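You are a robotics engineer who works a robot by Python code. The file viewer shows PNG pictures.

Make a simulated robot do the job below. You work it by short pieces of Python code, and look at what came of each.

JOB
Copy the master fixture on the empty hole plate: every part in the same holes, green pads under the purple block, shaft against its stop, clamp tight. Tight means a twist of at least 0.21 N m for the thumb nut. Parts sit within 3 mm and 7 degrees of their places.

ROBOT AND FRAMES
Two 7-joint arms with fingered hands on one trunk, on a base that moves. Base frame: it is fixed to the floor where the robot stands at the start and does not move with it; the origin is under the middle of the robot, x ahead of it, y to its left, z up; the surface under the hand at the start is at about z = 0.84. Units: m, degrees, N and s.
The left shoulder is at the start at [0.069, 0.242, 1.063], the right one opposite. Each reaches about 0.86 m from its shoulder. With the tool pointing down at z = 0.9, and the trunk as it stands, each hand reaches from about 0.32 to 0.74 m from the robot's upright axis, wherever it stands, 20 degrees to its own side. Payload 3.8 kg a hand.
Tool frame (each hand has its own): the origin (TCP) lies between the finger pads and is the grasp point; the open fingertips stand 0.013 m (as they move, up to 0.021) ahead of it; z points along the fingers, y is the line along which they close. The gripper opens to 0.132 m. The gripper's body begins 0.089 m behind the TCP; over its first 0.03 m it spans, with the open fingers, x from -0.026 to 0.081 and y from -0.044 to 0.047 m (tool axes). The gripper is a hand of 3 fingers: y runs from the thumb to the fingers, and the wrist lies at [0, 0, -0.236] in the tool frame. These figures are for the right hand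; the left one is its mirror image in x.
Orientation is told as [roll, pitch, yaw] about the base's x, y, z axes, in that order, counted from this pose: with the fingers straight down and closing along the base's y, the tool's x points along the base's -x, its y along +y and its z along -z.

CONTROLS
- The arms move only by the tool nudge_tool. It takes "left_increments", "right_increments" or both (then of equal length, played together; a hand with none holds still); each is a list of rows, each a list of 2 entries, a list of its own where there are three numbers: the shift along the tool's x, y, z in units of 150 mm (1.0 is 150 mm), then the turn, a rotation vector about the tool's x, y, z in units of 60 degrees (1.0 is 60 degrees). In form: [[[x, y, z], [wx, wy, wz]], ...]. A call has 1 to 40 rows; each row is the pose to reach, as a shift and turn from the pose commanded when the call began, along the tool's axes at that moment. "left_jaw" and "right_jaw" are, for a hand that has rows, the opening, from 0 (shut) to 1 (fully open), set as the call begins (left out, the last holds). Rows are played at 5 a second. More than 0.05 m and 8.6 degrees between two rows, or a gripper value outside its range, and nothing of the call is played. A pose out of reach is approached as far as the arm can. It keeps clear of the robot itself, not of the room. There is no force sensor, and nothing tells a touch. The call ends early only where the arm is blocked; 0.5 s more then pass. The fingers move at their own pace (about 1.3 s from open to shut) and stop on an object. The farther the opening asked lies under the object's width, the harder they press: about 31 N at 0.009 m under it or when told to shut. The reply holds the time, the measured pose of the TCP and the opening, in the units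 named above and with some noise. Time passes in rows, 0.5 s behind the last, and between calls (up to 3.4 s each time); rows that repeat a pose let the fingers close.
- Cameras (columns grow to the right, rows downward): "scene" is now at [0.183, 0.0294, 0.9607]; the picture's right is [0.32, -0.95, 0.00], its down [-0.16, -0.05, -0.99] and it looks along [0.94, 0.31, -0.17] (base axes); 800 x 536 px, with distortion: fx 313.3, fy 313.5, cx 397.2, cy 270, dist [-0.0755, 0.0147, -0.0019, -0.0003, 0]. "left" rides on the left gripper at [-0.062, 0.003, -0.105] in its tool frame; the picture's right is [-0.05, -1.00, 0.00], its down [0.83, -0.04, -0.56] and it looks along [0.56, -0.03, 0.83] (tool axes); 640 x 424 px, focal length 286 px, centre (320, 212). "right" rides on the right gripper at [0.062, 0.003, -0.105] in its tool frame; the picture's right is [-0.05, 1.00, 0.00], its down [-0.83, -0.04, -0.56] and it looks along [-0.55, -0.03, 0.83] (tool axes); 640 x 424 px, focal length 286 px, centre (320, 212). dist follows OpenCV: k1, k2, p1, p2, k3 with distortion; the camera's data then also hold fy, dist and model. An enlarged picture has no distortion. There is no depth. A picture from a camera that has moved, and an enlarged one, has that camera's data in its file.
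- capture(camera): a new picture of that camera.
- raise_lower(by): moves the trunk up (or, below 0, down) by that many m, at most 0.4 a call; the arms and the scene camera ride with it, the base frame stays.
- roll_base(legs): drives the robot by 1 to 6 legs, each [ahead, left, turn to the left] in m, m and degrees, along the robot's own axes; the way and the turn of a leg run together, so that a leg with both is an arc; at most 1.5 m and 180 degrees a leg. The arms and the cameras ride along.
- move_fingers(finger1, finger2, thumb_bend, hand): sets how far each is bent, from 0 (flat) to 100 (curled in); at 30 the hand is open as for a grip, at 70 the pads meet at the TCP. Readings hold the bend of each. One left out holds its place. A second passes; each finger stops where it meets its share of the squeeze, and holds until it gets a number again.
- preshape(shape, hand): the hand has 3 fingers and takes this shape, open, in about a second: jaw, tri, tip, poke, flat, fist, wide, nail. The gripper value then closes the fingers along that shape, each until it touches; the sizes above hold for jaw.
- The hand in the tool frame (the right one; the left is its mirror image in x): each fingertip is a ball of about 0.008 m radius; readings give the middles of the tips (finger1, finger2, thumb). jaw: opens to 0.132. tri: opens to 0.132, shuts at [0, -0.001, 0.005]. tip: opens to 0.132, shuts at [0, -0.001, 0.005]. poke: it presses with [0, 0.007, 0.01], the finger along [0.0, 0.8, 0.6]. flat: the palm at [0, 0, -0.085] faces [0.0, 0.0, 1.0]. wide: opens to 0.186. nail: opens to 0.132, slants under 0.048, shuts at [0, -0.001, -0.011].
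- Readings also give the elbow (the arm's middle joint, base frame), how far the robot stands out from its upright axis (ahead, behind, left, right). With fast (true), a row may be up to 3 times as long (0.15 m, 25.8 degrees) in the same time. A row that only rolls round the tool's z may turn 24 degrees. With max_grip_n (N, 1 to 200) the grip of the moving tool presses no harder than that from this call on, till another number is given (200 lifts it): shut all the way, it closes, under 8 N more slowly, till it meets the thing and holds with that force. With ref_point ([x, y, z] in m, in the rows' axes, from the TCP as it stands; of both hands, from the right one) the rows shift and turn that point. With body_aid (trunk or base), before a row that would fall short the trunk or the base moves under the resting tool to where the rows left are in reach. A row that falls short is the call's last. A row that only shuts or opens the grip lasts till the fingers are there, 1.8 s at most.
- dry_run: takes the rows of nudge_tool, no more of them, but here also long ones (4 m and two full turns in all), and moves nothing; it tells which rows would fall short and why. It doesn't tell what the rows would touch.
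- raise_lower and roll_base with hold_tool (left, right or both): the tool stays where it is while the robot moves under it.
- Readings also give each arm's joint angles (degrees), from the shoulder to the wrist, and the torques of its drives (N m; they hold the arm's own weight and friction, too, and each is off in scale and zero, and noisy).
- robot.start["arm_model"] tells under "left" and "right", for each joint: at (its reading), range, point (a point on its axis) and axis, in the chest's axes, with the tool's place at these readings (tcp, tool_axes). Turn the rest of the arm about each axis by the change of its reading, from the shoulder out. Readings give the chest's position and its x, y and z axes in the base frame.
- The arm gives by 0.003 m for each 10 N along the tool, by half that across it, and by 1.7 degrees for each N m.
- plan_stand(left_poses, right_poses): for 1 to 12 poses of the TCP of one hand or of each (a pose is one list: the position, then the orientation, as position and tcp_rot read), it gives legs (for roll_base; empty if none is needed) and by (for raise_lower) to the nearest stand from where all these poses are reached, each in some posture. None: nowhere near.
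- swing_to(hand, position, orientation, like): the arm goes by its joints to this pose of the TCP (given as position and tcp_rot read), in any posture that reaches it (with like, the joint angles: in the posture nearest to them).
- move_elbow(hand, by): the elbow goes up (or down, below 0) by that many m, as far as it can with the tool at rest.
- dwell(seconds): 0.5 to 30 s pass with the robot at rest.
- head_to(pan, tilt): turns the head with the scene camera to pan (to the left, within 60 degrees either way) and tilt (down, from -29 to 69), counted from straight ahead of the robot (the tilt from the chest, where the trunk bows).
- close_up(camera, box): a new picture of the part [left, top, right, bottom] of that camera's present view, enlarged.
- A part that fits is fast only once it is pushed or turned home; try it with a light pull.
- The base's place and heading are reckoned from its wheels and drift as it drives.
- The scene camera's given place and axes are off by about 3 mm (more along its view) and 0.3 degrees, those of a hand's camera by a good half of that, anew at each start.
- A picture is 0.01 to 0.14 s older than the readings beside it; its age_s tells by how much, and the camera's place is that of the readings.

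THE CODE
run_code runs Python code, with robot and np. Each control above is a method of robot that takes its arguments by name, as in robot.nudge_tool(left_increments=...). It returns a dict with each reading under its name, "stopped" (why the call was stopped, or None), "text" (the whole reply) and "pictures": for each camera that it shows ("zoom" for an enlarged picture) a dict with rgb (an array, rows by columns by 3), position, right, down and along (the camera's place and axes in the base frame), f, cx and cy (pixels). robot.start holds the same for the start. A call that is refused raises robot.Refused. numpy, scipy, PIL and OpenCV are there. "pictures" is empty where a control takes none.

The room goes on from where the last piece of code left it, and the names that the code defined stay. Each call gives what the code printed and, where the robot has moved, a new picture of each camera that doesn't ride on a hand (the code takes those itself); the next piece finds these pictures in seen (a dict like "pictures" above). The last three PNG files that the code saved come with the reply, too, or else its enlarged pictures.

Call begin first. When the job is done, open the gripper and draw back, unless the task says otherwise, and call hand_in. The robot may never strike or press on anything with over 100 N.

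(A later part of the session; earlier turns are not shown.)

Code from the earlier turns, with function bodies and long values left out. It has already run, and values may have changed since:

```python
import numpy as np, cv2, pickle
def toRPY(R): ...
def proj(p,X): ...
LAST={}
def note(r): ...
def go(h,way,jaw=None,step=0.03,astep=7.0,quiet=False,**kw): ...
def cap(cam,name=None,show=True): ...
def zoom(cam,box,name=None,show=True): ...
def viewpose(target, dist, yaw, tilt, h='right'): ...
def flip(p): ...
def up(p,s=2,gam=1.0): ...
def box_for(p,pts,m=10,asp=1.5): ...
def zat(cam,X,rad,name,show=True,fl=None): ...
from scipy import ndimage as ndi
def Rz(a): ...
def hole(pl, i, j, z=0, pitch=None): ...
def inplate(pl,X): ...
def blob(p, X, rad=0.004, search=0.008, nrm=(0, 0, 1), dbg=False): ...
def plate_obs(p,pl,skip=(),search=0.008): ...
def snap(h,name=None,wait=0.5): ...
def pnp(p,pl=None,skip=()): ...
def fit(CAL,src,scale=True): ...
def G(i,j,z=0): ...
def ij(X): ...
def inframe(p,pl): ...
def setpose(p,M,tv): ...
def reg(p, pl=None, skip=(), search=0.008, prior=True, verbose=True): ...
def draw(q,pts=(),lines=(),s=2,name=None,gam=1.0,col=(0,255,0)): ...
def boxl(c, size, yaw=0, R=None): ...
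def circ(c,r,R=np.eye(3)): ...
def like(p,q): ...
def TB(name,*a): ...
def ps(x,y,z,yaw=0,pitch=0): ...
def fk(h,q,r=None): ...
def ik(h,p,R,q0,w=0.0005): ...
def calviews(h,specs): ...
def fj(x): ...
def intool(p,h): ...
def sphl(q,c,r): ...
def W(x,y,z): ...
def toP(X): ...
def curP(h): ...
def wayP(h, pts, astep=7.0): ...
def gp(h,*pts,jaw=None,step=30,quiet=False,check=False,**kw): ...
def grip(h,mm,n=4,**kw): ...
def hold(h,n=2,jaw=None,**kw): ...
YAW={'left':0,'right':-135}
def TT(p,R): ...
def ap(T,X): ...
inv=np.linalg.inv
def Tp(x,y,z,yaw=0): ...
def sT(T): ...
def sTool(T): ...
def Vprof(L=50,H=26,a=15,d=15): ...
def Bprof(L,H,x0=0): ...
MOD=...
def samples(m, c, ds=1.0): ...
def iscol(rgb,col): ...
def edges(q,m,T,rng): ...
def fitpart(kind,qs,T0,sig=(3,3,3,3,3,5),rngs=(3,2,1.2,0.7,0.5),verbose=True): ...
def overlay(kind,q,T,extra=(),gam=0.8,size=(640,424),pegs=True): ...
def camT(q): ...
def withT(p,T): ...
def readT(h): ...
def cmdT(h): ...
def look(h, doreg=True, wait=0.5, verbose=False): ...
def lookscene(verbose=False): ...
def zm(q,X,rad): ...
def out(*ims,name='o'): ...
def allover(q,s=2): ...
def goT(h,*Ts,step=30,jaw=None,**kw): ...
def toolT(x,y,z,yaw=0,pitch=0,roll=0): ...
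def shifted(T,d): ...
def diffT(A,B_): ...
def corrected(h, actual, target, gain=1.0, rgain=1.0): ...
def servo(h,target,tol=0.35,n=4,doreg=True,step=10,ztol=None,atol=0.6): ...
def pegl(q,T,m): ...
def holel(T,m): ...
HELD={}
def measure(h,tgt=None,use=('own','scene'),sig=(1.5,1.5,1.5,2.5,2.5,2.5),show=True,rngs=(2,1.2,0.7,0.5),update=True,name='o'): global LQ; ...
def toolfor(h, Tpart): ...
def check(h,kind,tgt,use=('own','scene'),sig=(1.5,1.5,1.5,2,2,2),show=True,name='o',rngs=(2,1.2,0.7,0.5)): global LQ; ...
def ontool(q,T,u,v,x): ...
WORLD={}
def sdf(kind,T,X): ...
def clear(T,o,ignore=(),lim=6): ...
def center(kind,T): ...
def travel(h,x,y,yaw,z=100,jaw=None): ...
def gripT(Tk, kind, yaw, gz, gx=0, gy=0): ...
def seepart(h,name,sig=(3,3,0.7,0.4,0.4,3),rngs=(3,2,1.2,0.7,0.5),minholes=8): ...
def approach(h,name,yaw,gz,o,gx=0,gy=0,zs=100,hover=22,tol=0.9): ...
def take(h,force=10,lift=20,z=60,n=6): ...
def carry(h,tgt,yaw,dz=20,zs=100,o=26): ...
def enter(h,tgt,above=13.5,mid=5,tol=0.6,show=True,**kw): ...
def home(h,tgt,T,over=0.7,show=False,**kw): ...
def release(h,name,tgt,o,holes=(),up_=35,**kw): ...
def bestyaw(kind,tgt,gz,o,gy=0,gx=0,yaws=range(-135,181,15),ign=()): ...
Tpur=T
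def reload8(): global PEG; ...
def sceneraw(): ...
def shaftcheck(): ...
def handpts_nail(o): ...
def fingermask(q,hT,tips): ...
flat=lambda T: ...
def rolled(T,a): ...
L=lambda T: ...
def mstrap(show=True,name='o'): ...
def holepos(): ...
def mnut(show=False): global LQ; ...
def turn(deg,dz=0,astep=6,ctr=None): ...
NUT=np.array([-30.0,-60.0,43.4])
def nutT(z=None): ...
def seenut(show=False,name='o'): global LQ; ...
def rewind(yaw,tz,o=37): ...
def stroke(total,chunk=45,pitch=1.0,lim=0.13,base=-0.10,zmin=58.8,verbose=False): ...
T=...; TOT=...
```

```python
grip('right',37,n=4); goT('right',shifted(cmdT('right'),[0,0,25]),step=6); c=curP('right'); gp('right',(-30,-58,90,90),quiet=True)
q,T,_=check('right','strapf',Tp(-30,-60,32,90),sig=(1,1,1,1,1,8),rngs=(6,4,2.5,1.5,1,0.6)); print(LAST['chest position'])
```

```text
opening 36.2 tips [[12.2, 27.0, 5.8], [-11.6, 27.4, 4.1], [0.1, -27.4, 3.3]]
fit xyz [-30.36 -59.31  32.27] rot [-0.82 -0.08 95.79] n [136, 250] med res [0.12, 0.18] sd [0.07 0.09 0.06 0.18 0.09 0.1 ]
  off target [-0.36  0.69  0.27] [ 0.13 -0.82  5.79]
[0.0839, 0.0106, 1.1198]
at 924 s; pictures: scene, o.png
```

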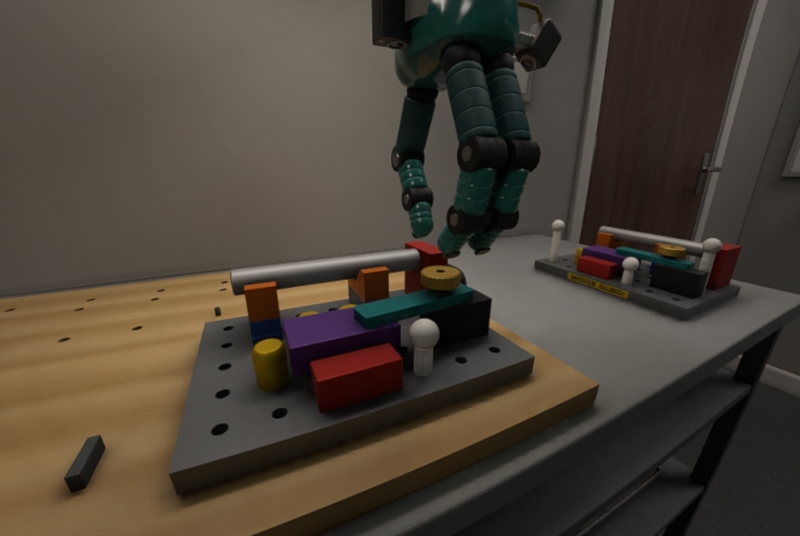

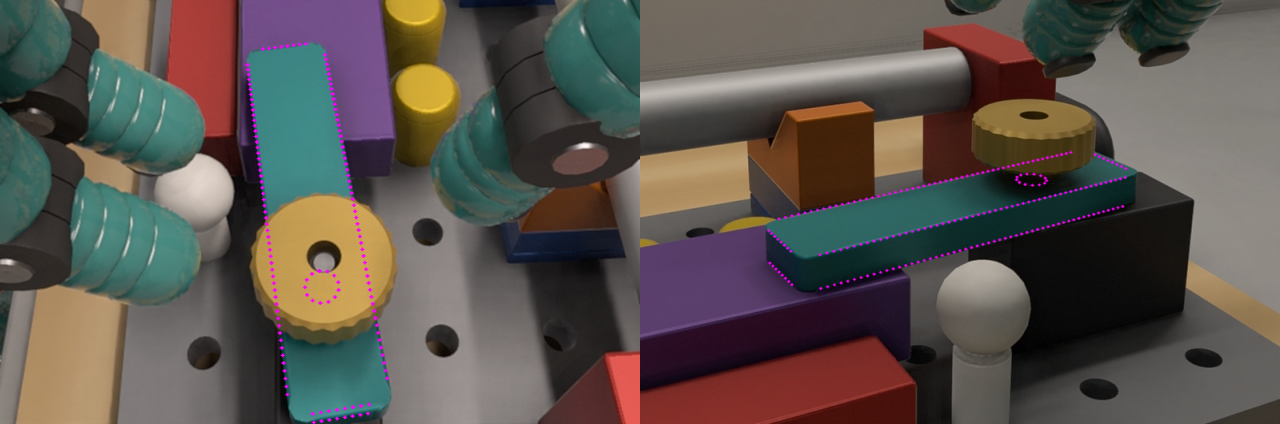

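```python
Tstrap=T; WORLD['strap']=('strap',T); NUT[2]=41.3
def settle(yaw,tz):
    for k in range(4):
        q,T=seenut(); Tg=gripT(TT(np.r_[T[:2,3],0],np.eye(3)),'nut',yaw,tz,0,1.9); d,a=diffT(q['toolT'],Tg)
        if np.abs(d).max()<0.6 or k==3: break
        goT('right',corrected('right',q['toolT'],Tg,0.9,0),step=2)
    NUT[2]=T[2,3]*1000; print('settled: err',d.round(1),'nut',(T[:3,3]*1000).round(2),'q7',LAST['right_joint angles'][6])
YAW['right']=120; goT('right',gripT(nutT(0),'nut',120,70,0,1.9),gripT(nutT(0),'nut',120,61,0,1.9),step=5)
settle(120,59.0); grip('right',0,n=6,max_grip_n=6)
d=stroke(270,zmin=70,lim=0.08); TOT+=d; q,T=mnut(True); NUT[2]=T[2,3]*1000
grip('right',37,n=4); goT('right',shifted(cmdT('right'),[0,0,25]),step=6); gp('right',(-30,-58,90,90),quiet=True)
q,T,_=check('right','strapf',Tstrap,sig=(1,1,1,1,1,8),rngs=(6,4,2.5,1.5,1,0.6),name='d1'); Tstrap=T
```

```text
settled: err [0.1 0.6 0.3] nut [-30.13 -59.48  41.33] q7 -126.7
opening 18.9 tips [[12.7, 17.4, 6.1], [-11.9, 17.8, 5.5], [-0.4, -18.3, 4.3]]
[(45, -0.11, np.float64(58.1)), (90, -0.12, np.float64(58.9)), (135, -0.09, np.float64(57.2)), (180, -0.12, np.float64(59.1)), (225, -0.12, np.float64(57.7)), (270, -0.12, np.float64(58.4))]
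n 4 8 nut [-30.42 -59.99  40.56] axis [-0.4 -0.1] inhand [ 0.43  2.72 17.48] cmd z 58.2 tool z 58.0 tq [11.64, 3.15, 4.08, -2.64, 0.18, 0.02, -0.1]
opening 36.5 tips [[11.6, 27.2, 5.5], [-11.6, 27.3, 5.4], [-0.3, -27.4, 4.2]]
fit xyz [-30.47 -59.2   32.25] rot [-0.86 -0.09 96.44] n [133, 244] med res [0.15, 0.12] sd [0.07 0.1  0.06 0.18 0.09 0.1 ]
  off target [-0.11  0.11 -0.02] [ 0.01 -0.04  0.65]
at 961 s; pictures: scene, o.png, d1.png
```

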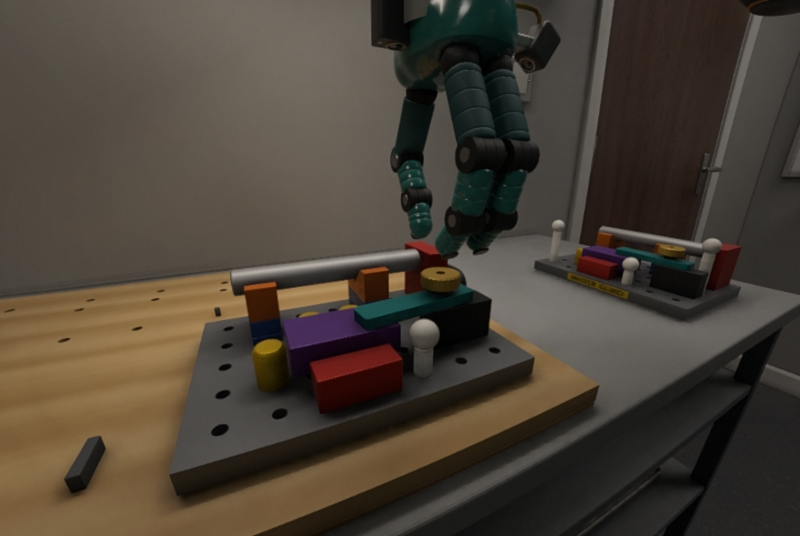

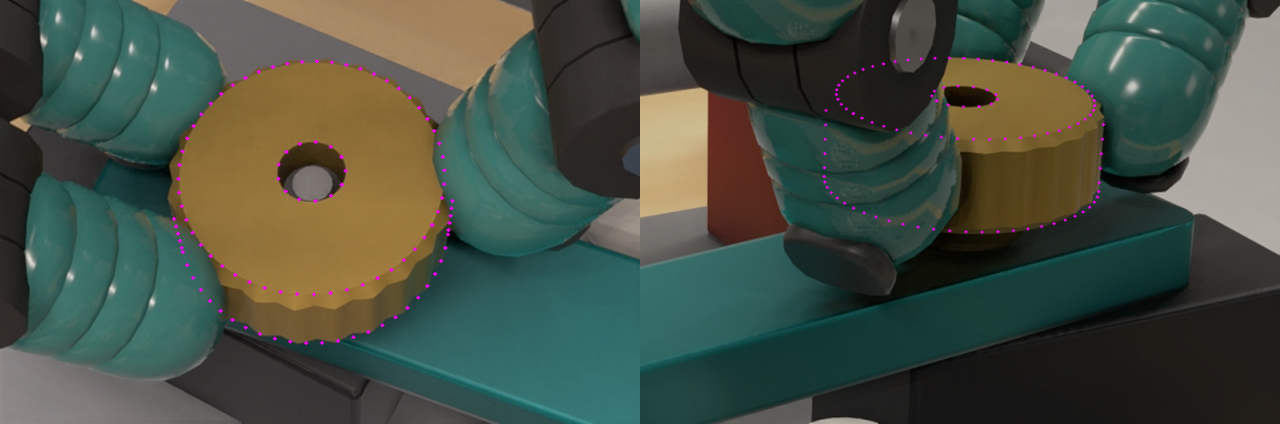

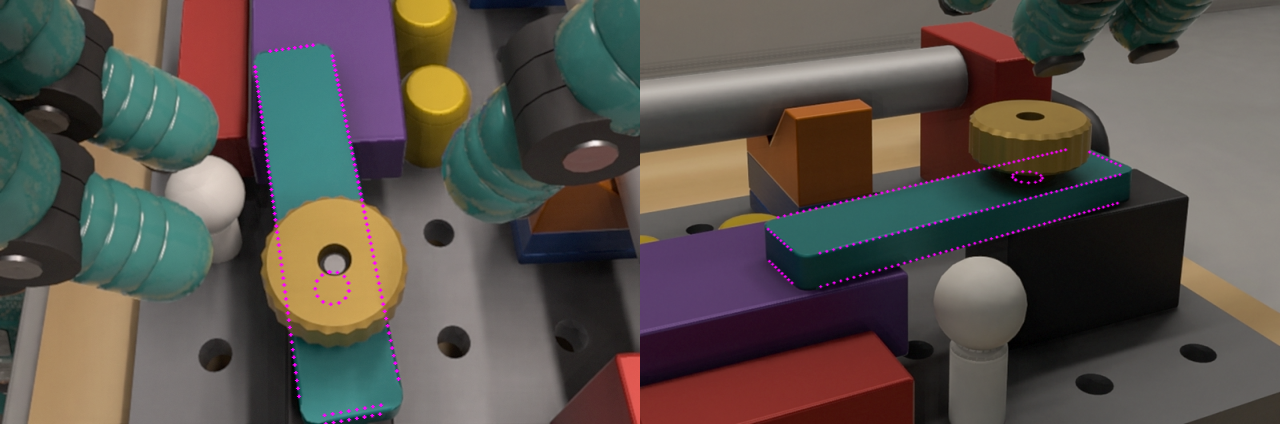

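```python
WORLD['strap']=('strap',Tstrap); WORLD['nut']=('nut',nutT(40.5)); HELD.pop('right',None)
for x in (-31,-20): print(clear(toolT(x,10,50.3,90),40,['strap'],lim=6),clear(toolT(x,10,50.3,90),40,[],lim=6).get('strap'))
gp('right',(-31,10,90,90),(-31,10,56,90),jaw=40,step=10,quiet=True)
q=servo('right',toolT(-31,10,50.5,90),tol=0.8,n=2,step=3,ztol=0.6)
def strapnow(T0,show=True):
    q=look('right'); s=lookscene(); c=np.array([-30,-35,38])/1000
    z1=zm(q,c,0.045); z2=zm(s,c,0.04); z2['mask']=fingermask(z2,q['toolT'],q['tips'])
    T=fitpart('strapf',[z1,z2],T0,sig=(.5,.5,.5,1,1,6),rngs=(4,2.5,1.5,1,0.6)); print('  tool',sTool(q['toolT']),q['n'])
    if show: out(overlay('strapf',z1,T),overlay('strapf',z2,T))
    return q,T
goT('right',shifted(cmdT('right'),[8.5,0,0]),step=1.2)
q,T=strapnow(TT(Tstrap[:3,3],Rz(-3)@Tstrap[:3,:3]))
```

```text
{} 5.0
{'pur': 1.6} -2.8
 servo n 4 err [-0.65 -0.75  4.8 ] [ 0.23 -0.04  0.01]
 servo n 4 err [-0.01  0.44  1.15] [-0.49 -0.33 -0.02]
 servo n 4 err [-0.13  0.59  0.06] [ 0.16 -0.07 -0.01]
fit xyz [-30.87 -59.18  32.38] rot [-1.    0.27 93.18] n [104, 152] med res [0.08, 0.21] sd [0.14 0.13 0.09 0.35 0.17 0.23]
  tool xyz [-22.55  10.38  50.88] rpy [-0.07 -0.14 90.  ] 4
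at 968 s; pictures: scene, o.png
```

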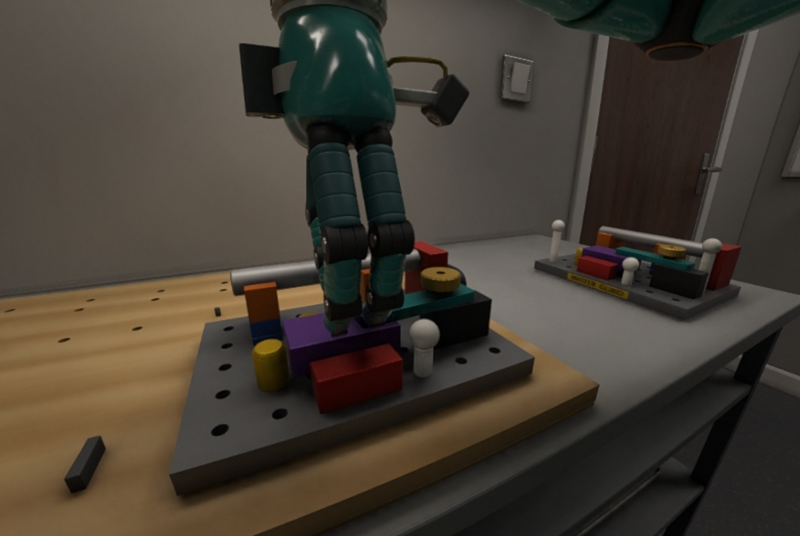

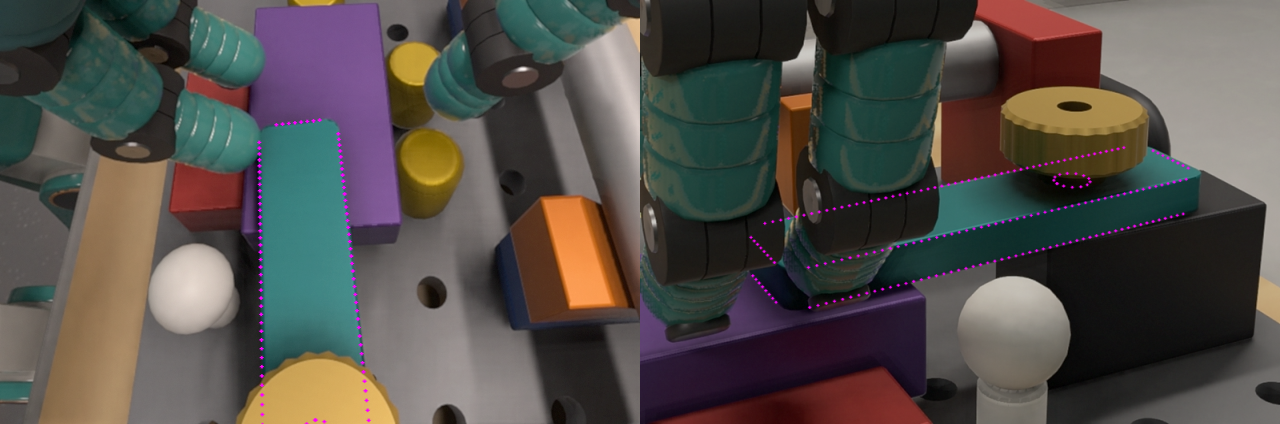

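```python
goT('right',shifted(cmdT('right'),[2.6,0,0]),step=0.9)
q,T=strapnow(TT(T[:3,3],Rz(-2.5)@T[:3,:3]),show=False)
goT('right',shifted(cmdT('right'),[-5,0,0]),shifted(cmdT('right'),[-5,0,35]),step=5)
gp('right',(-30,-58,90,90),quiet=True)
q,T,_=check('right','strapf',T,sig=(1,1,1,1,1,4),rngs=(3,1.5,1,0.6)); Tstrap=T; WORLD['strap']=('strap',T)
```

```text
fit xyz [-31.08 -59.13  32.49] rot [-0.74  0.28 91.11] n [152, 160] med res [0.09, 0.17] sd [0.12 0.13 0.08 0.28 0.16 0.17]
  tool xyz [-19.58  11.03  50.91] rpy [-0.04 -0.09 89.97] 4
fit xyz [-30.68 -59.11  32.24] rot [-0.86 -0.13 91.58] n [131, 245] med res [0.11, 0.2] sd [0.07 0.09 0.07 0.19 0.09 0.1 ]
  off target [ 0.4   0.03 -0.25] [ 0.41 -0.11  0.47]
at 973 s; pictures: scene, o.png
```

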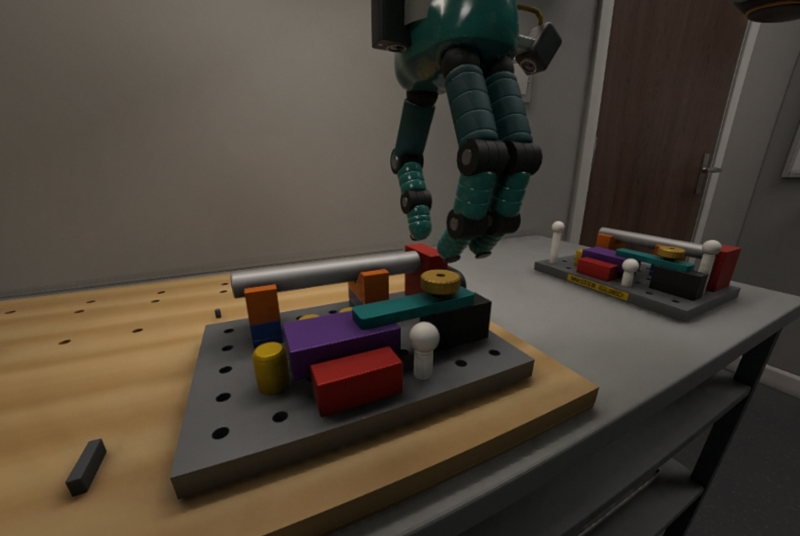

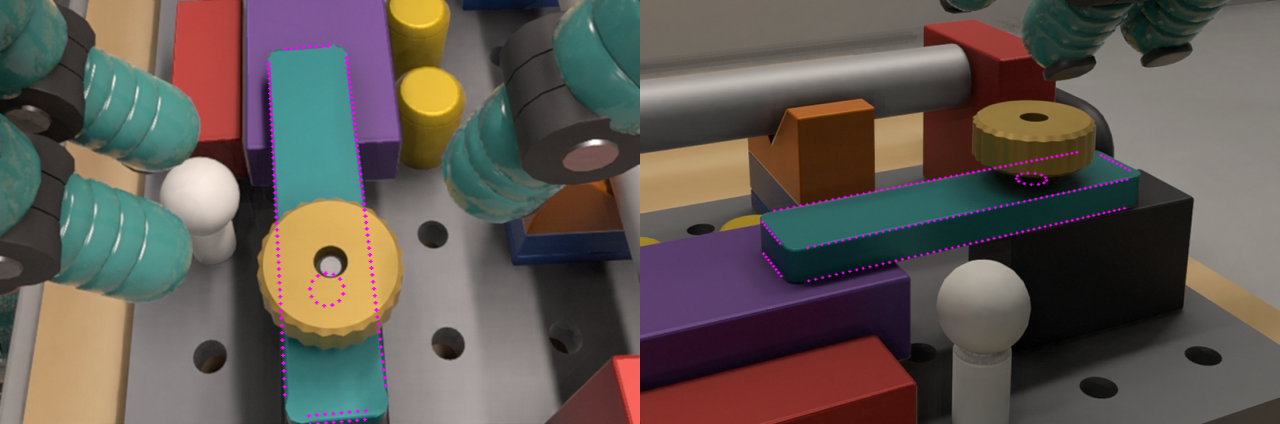

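```python
WORLD.pop('nut'); NUT[2]=40.6
YAW['right']=115; goT('right',gripT(nutT(0),'nut',115,70,0,1.9),gripT(nutT(0),'nut',115,61,0,1.9),step=5)
settle(115,58.4); grip('right',0,n=6,max_grip_n=8)
def tq(n=10): 
    a=np.array([note(robot.dwell(seconds=0.5))['right_joint torques'] for _ in range(n)]); return a.mean(0),a.std(0)
print(tq())
d=stroke(255,chunk=15,zmin=70,lim=0.085,base=-0.11); TOT+=d; print(tq()); q,T=mnut(True); NUT[2]=T[2,3]*1000; print('yaw',curP('right')[3])
```

```text
settled: err [ 0.   0.5 -0.2] nut [-30.17 -59.51  40.63] q7 -121.3
opening 21.7 tips [[12.4, 18.7, 4.9], [-12.4, 18.3, 6.0], [0.0, -17.1, 3.4]]
(array([11.69 ,  4.892,  4.088, -2.209,  0.091, -0.162, -0.092]), array([0.0735, 0.0965, 0.093 , 0.1453, 0.0353, 0.0244, 0.014 ]))
  torque rises
[(15, -0.1, np.float64(57.5)), (30, -0.1, np.float64(58.8)), (45, -0.12, np.float64(58.5)), (60, -0.13, np.float64(58.9)), (75, -0.12, np.float64(58.6)), (90, -0.11, np.float64(59.4)), (105, -0.08, np.float64(58.6)), (120, -0.09, np.float64(57.7)), (135, -0.09, np.float64(58.8)), (150, -0.09, np.float64(58.7)), (165, -0.11, np.float64(58.9)), (180, -0.09, np.float64(59.6)), (195, -0.08, np.float64(59.6)), (210, -0.08, np.float64(58.8)), (225, -0.07, np.float64(58.6)), (240, -0.05, np.float64(58.4)), (255, -0.02, np.float64(59.2))]
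(array([12.067,  4.131,  4.498, -2.487,  0.131, -0.043, -0.025]), array([0.1273, 0.1146, 0.0935, 0.0898, 0.0262, 0.0135, 0.0143]))
n 3 9 nut [-30.07 -60.72  40.64] axis [ 0.1 -0.8] inhand [ 0.11  2.88 18.15] cmd z 58.5 tool z 58.8 tq [11.72, 4.21, 4.35, -2.49, 0.17, -0.06, -0.03]
yaw -139.9999999999999
at 1025 s; pictures: scene, o.png
```

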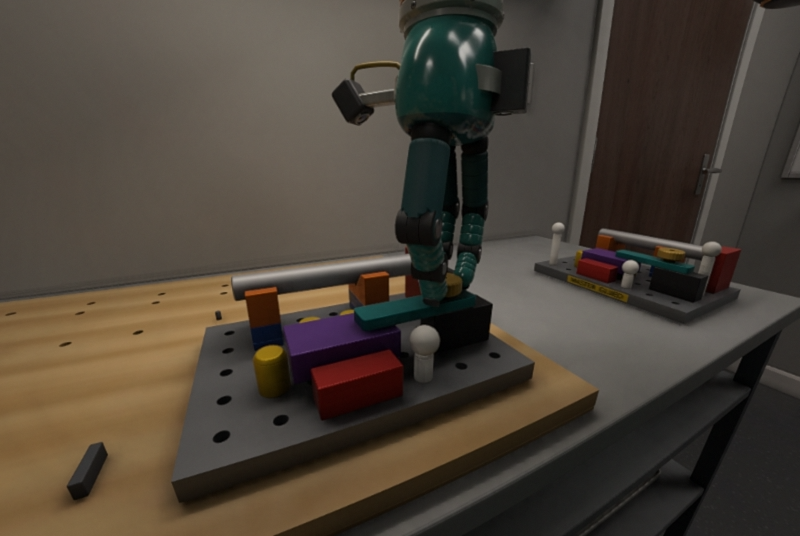

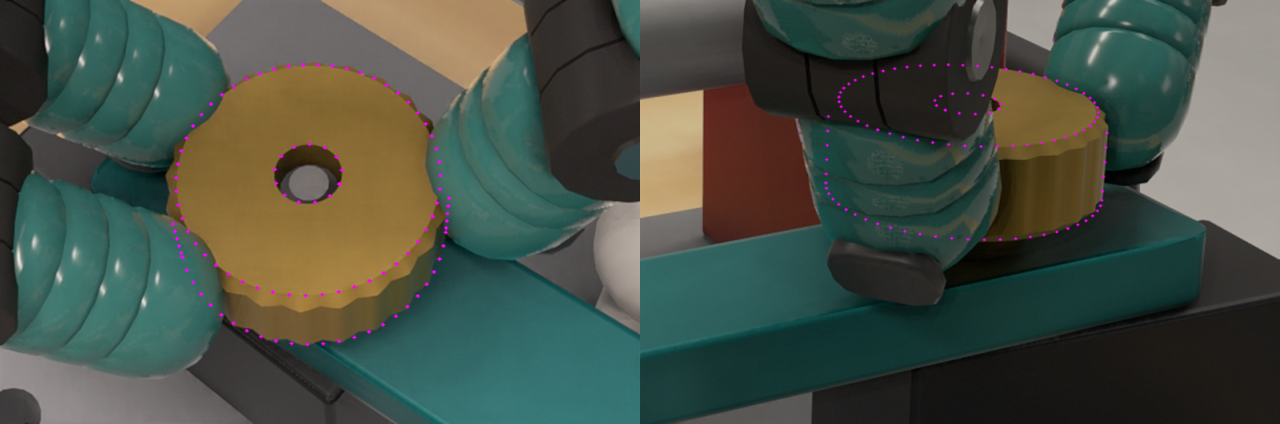

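```python
grip('right',37,n=4); print('open hand',tq(8)[0]); goT('right',shifted(cmdT('right'),[0,0,25]),step=6); gp('right',(-30,-58,90,90),quiet=True)
q,T,_=check('right','strapf',Tstrap,sig=(1,1,1,1,1,6),rngs=(4,2.5,1.5,1,0.6)); Tstrap=T; WORLD['strap']=('strap',T)
NUT[2]=40.2; q,T=seenut(); print(sT(T))
for tz in (55.5,56.5):
    print(tz,[(y,min(list(clear(gripT(nutT(0),'nut',y,tz,0,1.9),21,[],lim=9).values())+[9]),min(list(clear(gripT(nutT(0),'nut',y,tz,0,1.9),34,[],lim=9).values())+[9])) for y in list(range(50,135,5))+list(range(-130,-45,5))])
```

```text
opening 35.4 tips [[12.6, 26.6, 4.6], [-11.9, 25.7, 4.7], [0.7, -28.2, 5.2]]
open hand [11.7113  3.9463  4.1212 -2.4588  0.0175  0.0562 -0.1075]
fit xyz [-30.6  -59.54  32.21] rot [-0.86 -0.13 92.57] n [133, 244] med res [0.12, 0.09] sd [0.07 0.08 0.06 0.18 0.09 0.1 ]
  off target [ 0.08 -0.44 -0.03] [-0. -0.  1.]
xyz [-30.   -59.93  40.02] rot [-0.14  0.06 -0.  ]
55.5 [(50, -1.6, -1.6), (55, -1.6, -1.5), (60, -1.6, -1.0), (65, -1.5, 1.0), (70, -1.5, 3.1), (75, -0.7, 5.0), (80, 0.9, 6.0), (85, 2.5, 6.9), (90, 3.8, 7.8), (95, 3.8, 7.9), (100, 2.6, 7.0), (105, 1.0, 6.1), (110, -0.6, 5.1), (115, -1.4, 3.2), (120, -1.4, 1.4), (125, -1.5, 0.6), (130, -1.5, -0.6), (-130, -1.7, -1.0), (-125, -1.7, 0.4), (-120, -1.7, 1.2), (-115, -1.7, 2.6), (-110, -1.2, 4.5), (-105, 0.5, 5.7), (-100, 2.2, 6.8), (-95, 3.6, 7.8), (-90, 4.3, 8.8), (-85, 4.2, 8.8), (-80, 3.6, 7.8), (-75, 2.2, 6.8), (-70, 0.5, 5.7), (-65, -1.2, 4.5), (-60, -1.8, 2.3), (-55, -1.8, 0.1), (-50, -1.8, -1.8)]
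56.5 [(50, -0.6, -0.6), (55, -0.6, -0.5), (60, -0.6, -0.2), (65, -0.5, 1.4), (70, -0.5, 3.4), (75, 0.0, 5.4), (80, 1.4, 6.7), (85, 2.9, 7.7), (90, 4.3, 8.5), (95, 4.4, 8.6), (100, 2.9, 7.7), (105, 1.5, 6.8), (110, 0.2, 5.5), (115, -0.4, 3.5), (120, -0.4, 1.9), (125, -0.5, 1.1), (130, -0.5, 0.1), (-130, -0.7, -0.3), (-125, -0.7, 0.8), (-120, -0.7, 1.6), (-115, -0.7, 2.8), (-110, -0.4, 4.7), (-105, 0.9, 6.5), (-100, 2.5, 7.5), (-95, 4.1, 8.5), (-90, 5.1, 9), (-85, 5.1, 9), (-80, 4.1, 8.5), (-75, 2.5, 7.5), (-70, 0.9, 6.4), (-65, -0.5, 4.7), (-60, -0.8, 2.6), (-55, -0.8, 0.6), (-50, -0.8, -0.8)]
at 1042 s; pictures: scene, o.png
```

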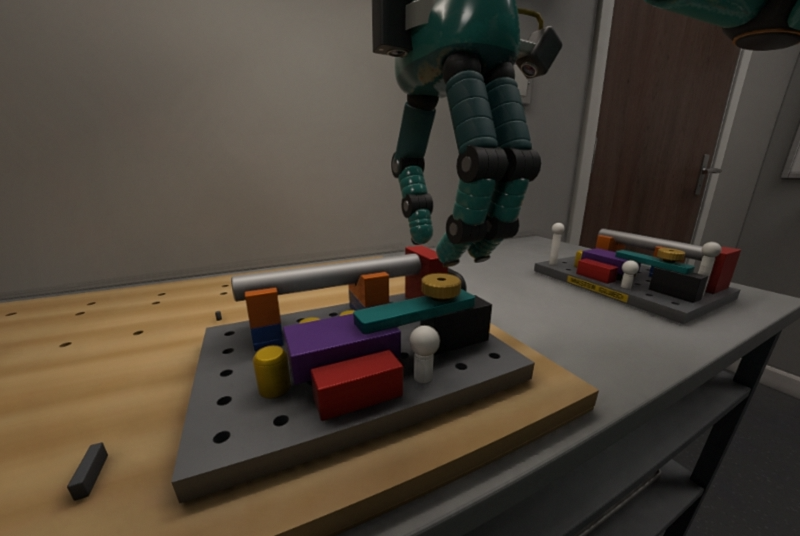

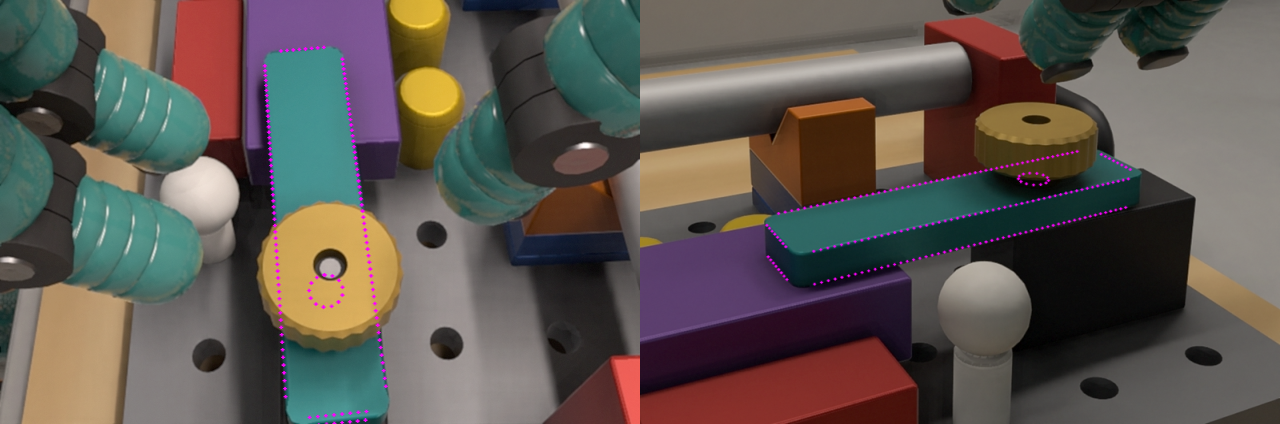

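```python
gp('right',(-30,-60,90,-72),quiet=True)
YAW['right']=-72; goT('right',gripT(nutT(0),'nut',-72,70,0,1.9),gripT(nutT(0),'nut',-72,59,0,1.9),step=5)
def tight(force,goal,y0=-72,y1=-104,st=8):
    settle(y0,56.0); b=tq(8)[0][6]; grip('right',0,n=6,max_grip_n=force); g=tq(4)[0][6]; log=[]; y=y0
    while y>y1+1e-6:
        turn(-st,astep=2); y-=st; t=tq(5)[0][6]; log.append((y,round(float(t+0.105),3),LAST['right_opening']))
        if t+0.105>goal: break
    print('open base %.3f gripped %.3f'%(b,g),log); return log[-1][1]
def back(y0=-72):
    grip('right',35,n=4); c=curP('right'); YAW['right']=y0
    goT('right',*[gripT(nutT(0),'nut',y,c[2],0,1.9) for y in np.linspace(c[3],y0,6)[1:]])
t=tight(20,0.30); q,T=mnut(True)
```

```text
settled: err [-0.1  0.6  0.4] nut [-29.38 -60.88  39.66] q7 65.1
opening 18.4 tips [[12.0, 18.2, 4.8], [-12.5, 17.2, 4.9], [-0.3, -17.4, 4.3]]
open base -0.114 gripped -0.120 [(-80, 0.093, 0.0184), (-88, 0.105, 0.0186), (-96, 0.121, 0.0186), (-104, 0.137, 0.0186)]
n 3 9 nut [-29.57 -61.16  40.01] axis [-0.1 -0.3] inhand [-0.74  2.4  15.12] cmd z 55.5 tool z 55.1 tq [11.98, 4.61, 4.41, -2.67, -0.03, -0.04, 0.03]
at 1076 s; pictures: scene, o.png
```

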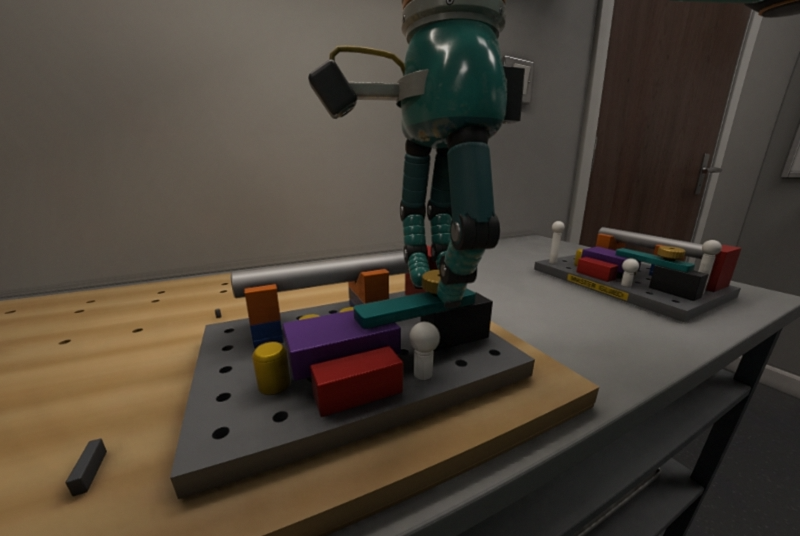

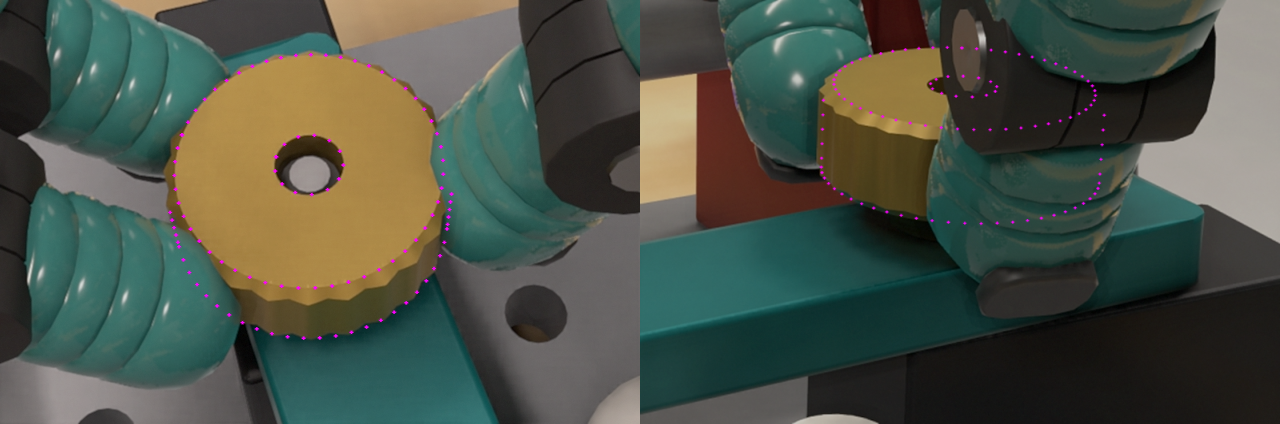

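```python
NUT[:2]=[-29.8,-60.4]
for k in range(4):
    back(); t=tight(22,0.285)
    if t>0.285: break
print('held',tq(12)[0][6]+0.105); q,T=mnut(True)
```

```text
opening 35.7 tips [[11.8, 25.3, 4.7], [-12.1, 25.5, 5.4], [0.0, -26.8, 4.4]]
settled: err [0.4 0.8 0.6] nut [-29.23 -60.43  39.68] q7 65.1
opening 19.7 tips [[11.4, 16.7, 5.2], [-11.8, 16.6, 5.2], [-0.4, -18.3, 3.4]]
open base -0.113 gripped -0.128 [(-80, 0.131, 0.0194), (-88, 0.151, 0.0194), (-96, 0.185, 0.0193), (-104, 0.207, 0.0191)]
opening 34.7 tips [[11.6, 26.3, 6.0], [-11.8, 24.4, 5.4], [0.1, -26.2, 4.4]]
settled: err [ 0.5 -0.3 -0.2] nut [-28.76 -61.72  39.32] q7 65.2
opening 19.0 tips [[12.3, 16.7, 6.2], [-11.2, 16.4, 5.5], [0.4, -16.6, 3.8]]
open base -0.115 gripped -0.118 [(-80, 0.211, 0.0188), (-88, 0.233, 0.0192), (-96, 0.235, 0.0192), (-104, 0.283, 0.0192)]
opening 35.2 tips [[11.3, 24.8, 5.8], [-12.2, 26.0, 5.3], [0.1, -27.2, 3.6]]
settled: err [ 0.1 -0.4 -0.5] nut [-29.04 -60.67  39.44] q7 65.3
opening 19.5 tips [[12.1, 17.3, 4.6], [-11.8, 15.9, 4.2], [0.1, -18.3, 4.0]]
open base -0.122 gripped -0.077 [(-80, 0.135, 0.0196), (-88, 0.167, 0.0193), (-96, 0.219, 0.0192), (-104, 0.309, 0.0186)]
held 0.295
n 3 9 nut [-29.55 -61.5   40.34] axis [-0.5 -1. ] inhand [-1.76  2.02 15.26] cmd z 55.2 tool z 55.6 tq [10.98, 5.1, 3.67, -2.62, 0.2, -0.53, 0.16]
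at 1170 s; pictures: scene, o.png
```

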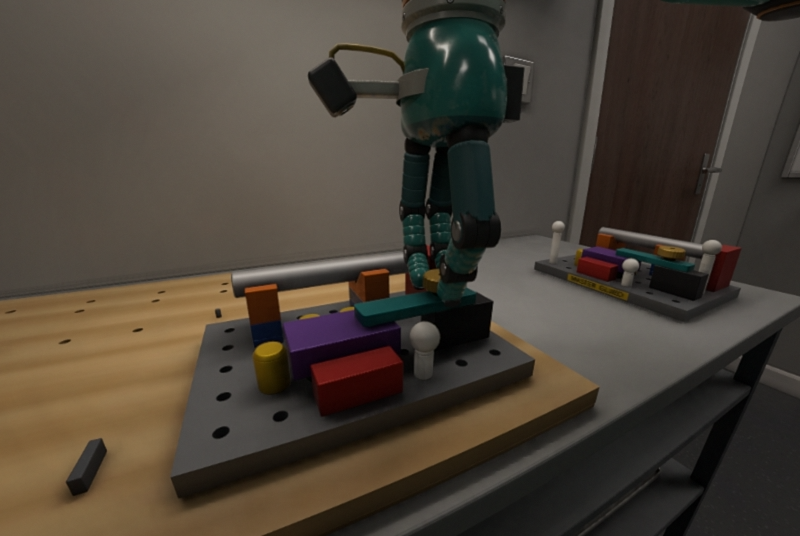

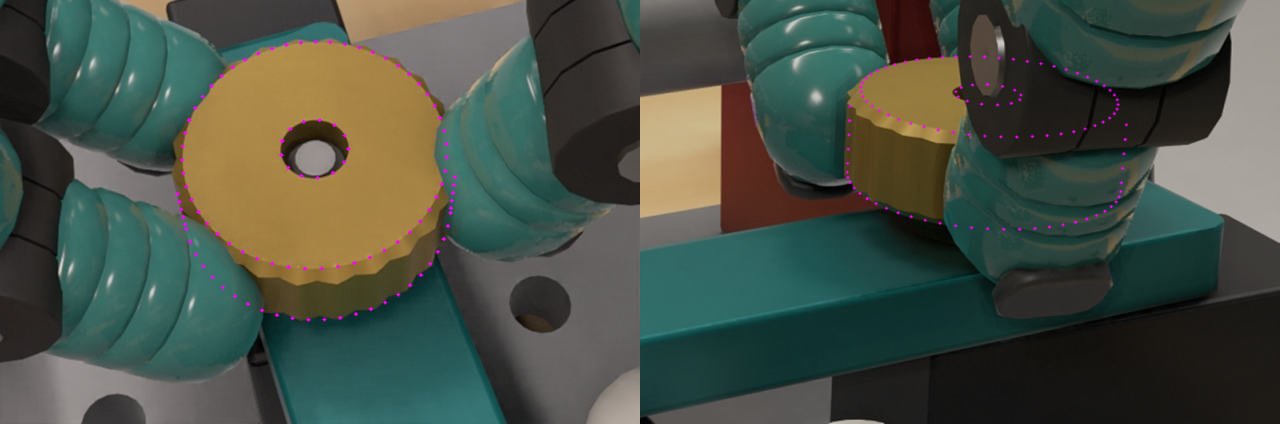

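```python
grip('right',36,n=4); goT('right',shifted(cmdT('right'),[0,0,28]),step=6); gp('right',(-30,-58,90,90),quiet=True)
q,T,_=check('right','strapf',Tstrap,sig=(1,1,1,1,1,6),rngs=(4,2.5,1.5,1,0.6)); Tstrap=T; WORLD['strap']=('strap',T)
q,Tb,_=check('right','blk',Tp(-30,-75,0,-90),show=False); q,Tp_,_=check('right','pur',Tpur,show=False)
NUT[:]=[-30,-60,40]; q,T=seenut(True,'d1'); print(sT(T))
```

```text
opening 36.9 tips [[12.2, 25.4, 5.2], [-11.6, 26.1, 4.9], [-0.3, -26.6, 3.4]]
fit xyz [-30.73 -59.71  32.18] rot [-0.85 -0.17 92.22] n [136, 244] med res [0.11, 0.08] sd [0.07 0.08 0.06 0.19 0.08 0.1 ]
  off target [-0.13 -0.17 -0.03] [ 0.04  0.01 -0.35]
fit xyz [-30.67 -75.08  -0.08] rot [ -0.78   0.34 -90.73] n [127, 154] med res [0.09, 0.15] sd [0.1  0.09 0.07 0.2  0.17 0.25]
  off target [-0.67 -0.08 -0.08] [ 0.34  0.78 -0.73]
fit xyz [-29.46  15.58  11.91] rot [-0.36 -0.12 90.34] n [241, 254] med res [0.19, 0.07] sd [0.05 0.05 0.04 0.1  0.1  0.08]
  off target [-0.13  0.27  0.08] [ 0.17 -0.01  0.15]
xyz [-30.1 -60.1  39.9] rot [-0.06  0.12 -0.  ]
at 1181 s; pictures: scene, o.png, d1.png
```

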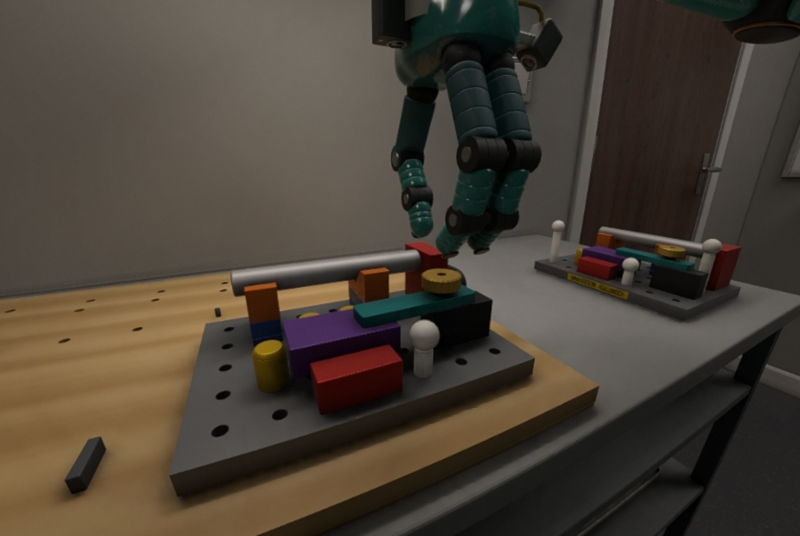

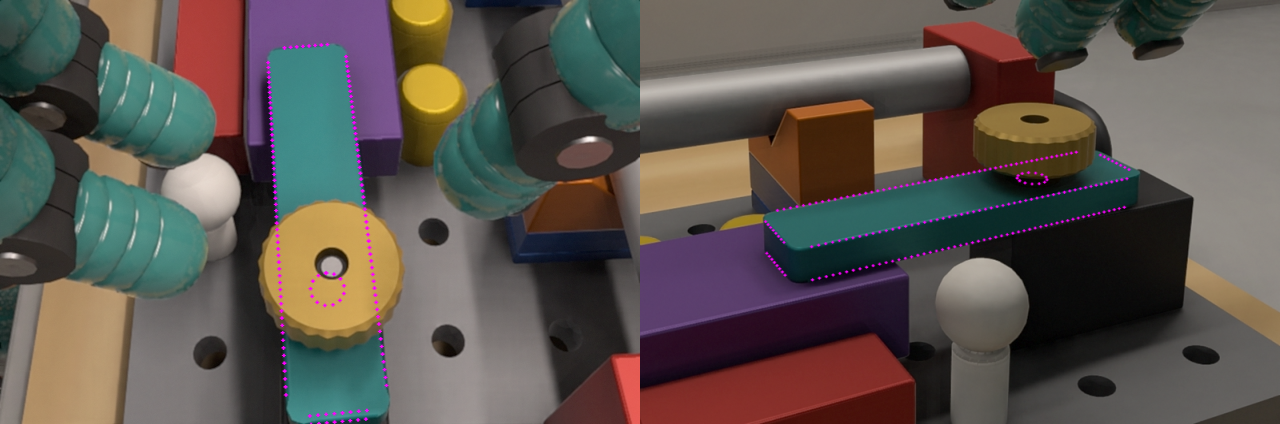

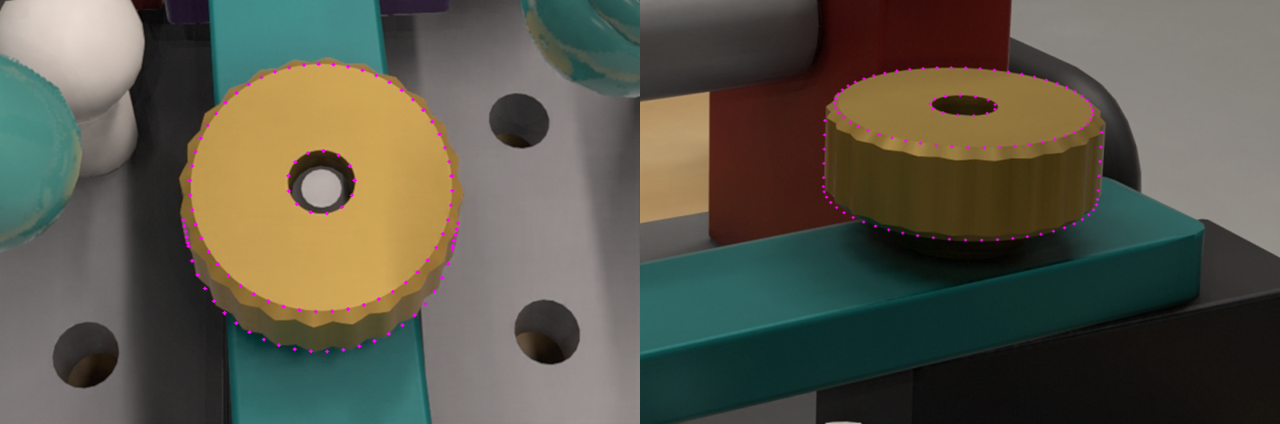

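```python
def knurl(z1,T,N=24):
    th=np.radians(np.arange(0,360,1.0)); rr=np.linspace(12.3,14.6,12); zz=15-np.clip(rr-13.1,0,None)
    P3=np.stack([np.outer(np.cos(th),rr),np.outer(np.sin(th),rr),np.tile(zz,(360,1))],-1).reshape(-1,3)/1000+T[:3,3]
    uv=proj(z1,P3).reshape(360,12,2).astype(np.float32); im=cv2.remap(z1['rgb'].astype(np.float32),uv[...,0],uv[...,1],cv2.INTER_LINEAR)
    fi=iscol(im.reshape(-1,3),'finger').reshape(360,12).any(1); g=im.mean((1,2)); g=g-ndi.uniform_filter1d(g,15,mode='wrap')
    ok=~ndi.binary_dilation(fi,iterations=8); return th,g,ok
q,T=seenut(); th,g,ok=knurl(LQ[0],T); print([(N,round(abs((g*ok*np.exp(-1j*N*th)).sum()),0)) for N in (18,20,22,24,26,28,30,32)])
gp('right',(-30,-60,90,107),quiet=True)
YAW['right']=107; goT('right',gripT(nutT(0),'nut',107,70,0,1.9),gripT(nutT(0),'nut',107,59,0,1.9),step=5)
settle(107,56.0); b=tq(10)[0][6]; print('open',b)
def phase(T,N=24):
    th,g,ok=knurl(LQ[0],T); cam=LQ[0]['position']-T[:3,3]; a=np.arctan2(cam[1],cam[0]); near=np.cos(th-a)>0.75
    c=(g*ok*near*np.exp(-1j*N*th)).sum(); return round(float(-np.degrees(np.angle(c))/N),1),round(abs(c))
q,T=seenut(); print('phase',phase(T))
grip('right',0,n=6,max_grip_n=28)
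for k in range(10):
    if k: turn(-3,astep=1.5)
    t=tq(6)[0]; q,T=seenut(); print(k*3,'twist %.3f'%(t[6]+0.11),'hand yaw %.1f'%toRPY(q['toolT'][:3,:3])[2],'knurl',phase(T),'inhand',(HELD['right'][1][:3,3]*1000).round(1),t[4:6].round(2))
    if t[6]+0.11>0.33: break
out(overlay('nut',LQ[0],T),overlay('nut',LQ[1],T))
```

```text
[(18, np.float64(125.0)), (20, np.float64(111.0)), (22, np.float64(23.0)), (24, np.float64(401.0)), (26, np.float64(153.0)), (28, np.float64(91.0)), (30, np.float64(79.0)), (32, np.float64(25.0))]
settled: err [-0.1 -0.3  0.2] nut [-30.06 -60.15  39.91] q7 -113.2
open -0.12000000000000002
phase (-5.3, 230)
opening 20.8 tips [[12.4, 17.6, 5.0], [-12.0, 17.8, 5.0], [0.2, -16.4, 3.9]]
0 twist 0.043 hand yaw 107.2 knurl (-5.5, 184) inhand [-0.   3.  15.5] [ 0.04 -0.23]
3 twist 0.122 hand yaw 104.6 knurl (-5.7, 171) inhand [ 0.1  2.6 15.6] [ 0.15 -0.18]
6 twist 0.225 hand yaw 101.5 knurl (-6.4, 168) inhand [ 0.2  2.6 15.9] [0.42 0.12]
9 twist 0.205 hand yaw 98.7 knurl (-6.5, 168) inhand [-0.4  2.7 15.7] [0.31 0.05]
12 twist 0.085 hand yaw 95.6 knurl (-6.2, 174) inhand [-1.4  2.5 15.7] [0.3  0.42]
15 twist 0.127 hand yaw 92.5 knurl (-6.3, 170) inhand [-1.9  2.4 15.7] [0.36 0.4 ]
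18 twist 0.173 hand yaw 89.6 knurl (-6.3, 161) inhand [-2.4  2.4 15.5] [0.49 0.39]
21 twist 0.243 hand yaw 86.6 knurl (-6.7, 147) inhand [-2.6  2.4 15.3] [0.26 0.72]
24 twist 0.287 hand yaw 83.8 knurl (-7.0, 162) inhand [-2.8  2.3 15.5] [0.53 0.86]
27 twist 0.312 hand yaw 81.1 knurl (6.2, 148) inhand [-3.1  2.4 15.4] [0.49 0.8 ]
at 1236 s; pictures: scene, o.png
```

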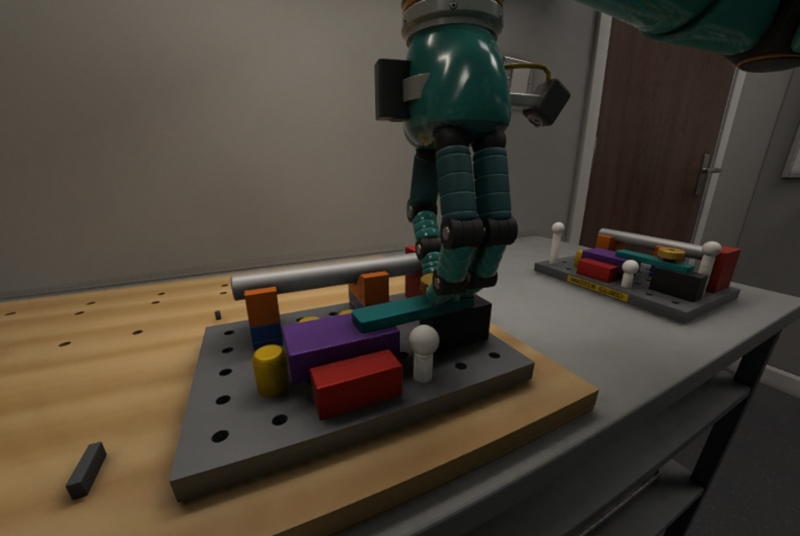

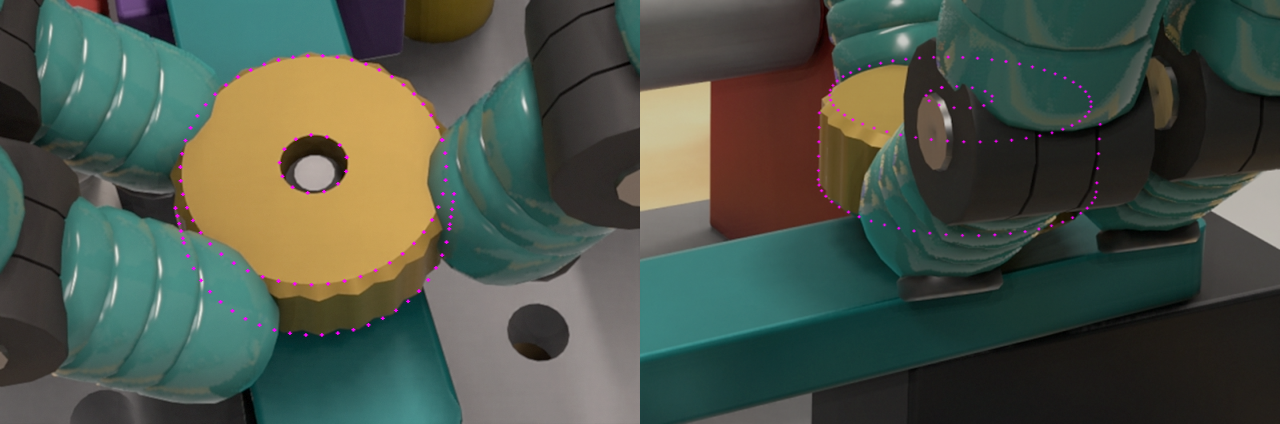

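```python
grip('right',38,n=5); goT('right',shifted(cmdT('right'),[0,0,30]),step=6); gp('right',(-30,-58,90,90),quiet=True)
q,T,_=check('right','strapf',Tstrap,sig=(1,1,1,1,1,6),rngs=(4,2.5,1.5,1,0.6),show=False); Tstrap=T; WORLD['strap']=('strap',T)
q,T=seenut(); print(sT(T),phase(T)); HELD.pop('right')
travel('right',20,-240,0,150)
MOD['nutc']=dict(prims=[('cyl',0,0,14.5,0,15,0)]); WORLD['nut']=('nutc',Tp(-30,-60,40))
MOD['ws']['prims']=[('cyl',0,0,6,0.5,18,0),('sph',0,0,28.6,9.25)]; MOD['wt']['prims']=[('cyl',0,0,6,0.5,50,0),('sph',0,0,60.6,9.25)]
for xy in ((0,-90),(-60,90)):
    print(xy,[(y,min(list(clear(gripT(Tp(*xy,0),'wt',y,65,0,2.8),11,[],lim=12).values())+[12]),min(list(clear(gripT(Tp(*xy,0),'wt',y,65,0,2.8),24,[],lim=12).values())+[12])) for y in range(-135,196,15)])
print(clear(gripT(WORLD['wt1'][1],'wt',0,65,0,2.8),32,['wt1'],lim=20))
out(overlay('nut',LQ[0],T),overlay('nut',LQ[1],T))
```

```text
opening 38.2 tips [[12.5, 27.6, 5.6], [-12.1, 27.1, 6.6], [0.5, -28.3, 4.4]]
fit xyz [-30.63 -59.1   32.2 ] rot [-0.85 -0.16 92.17] n [136, 245] med res [0.09, 0.09] sd [0.07 0.08 0.06 0.18 0.08 0.09]
  off target [0.1  0.61 0.01] [-0.    0.01 -0.05]
xyz [-30.04 -59.51  39.92] rot [-0.12  0.09 -0.  ] (7.4, 221)
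(0, -90) [(-135, -2.9, -6.9), (-120, -1.4, -6.9), (-105, 0.2, -3.8), (-90, 2.2, -1.8), (-75, 0.2, -3.8), (-60, -1.4, -6.9), (-45, -2.9, -6.9), (-30, -3.0, -4.7), (-15, -1.7, -0.5), (0, 1.6, 0.3), (15, 4.3, 0.4), (30, 5.8, 1.8), (45, 0.5, 1.8), (60, -4.6, -1.8), (75, -5.8, -6.4), (90, -5.4, -6.4), (105, -5.8, -6.4), (120, -4.6, -1.8), (135, 0.5, 1.8), (150, 5.9, 6.8), (165, 5.0, 9.1), (180, 1.6, 4.1), (195, -1.7, -0.5)]
(-60, 90) [(-135, 12, 12), (-120, 12, 12), (-105, 12, 12), (-90, 12, 12), (-75, 12, 12), (-60, 12, 12), (-45, 12, 12), (-30, 12, 12), (-15, 12, 12), (0, 12, 12), (15, 12, 12), (30, 12, 12), (45, 12, 12), (60, 12, 12), (75, 12, 12), (90, 12, 12), (105, 12, 12), (120, 12, 12), (135, 12, 12), (150, 12, 12), (165, 12, 12), (180, 12, 12), (195, 12, 12)]
{}
at 1245 s; pictures: scene, o.png
```

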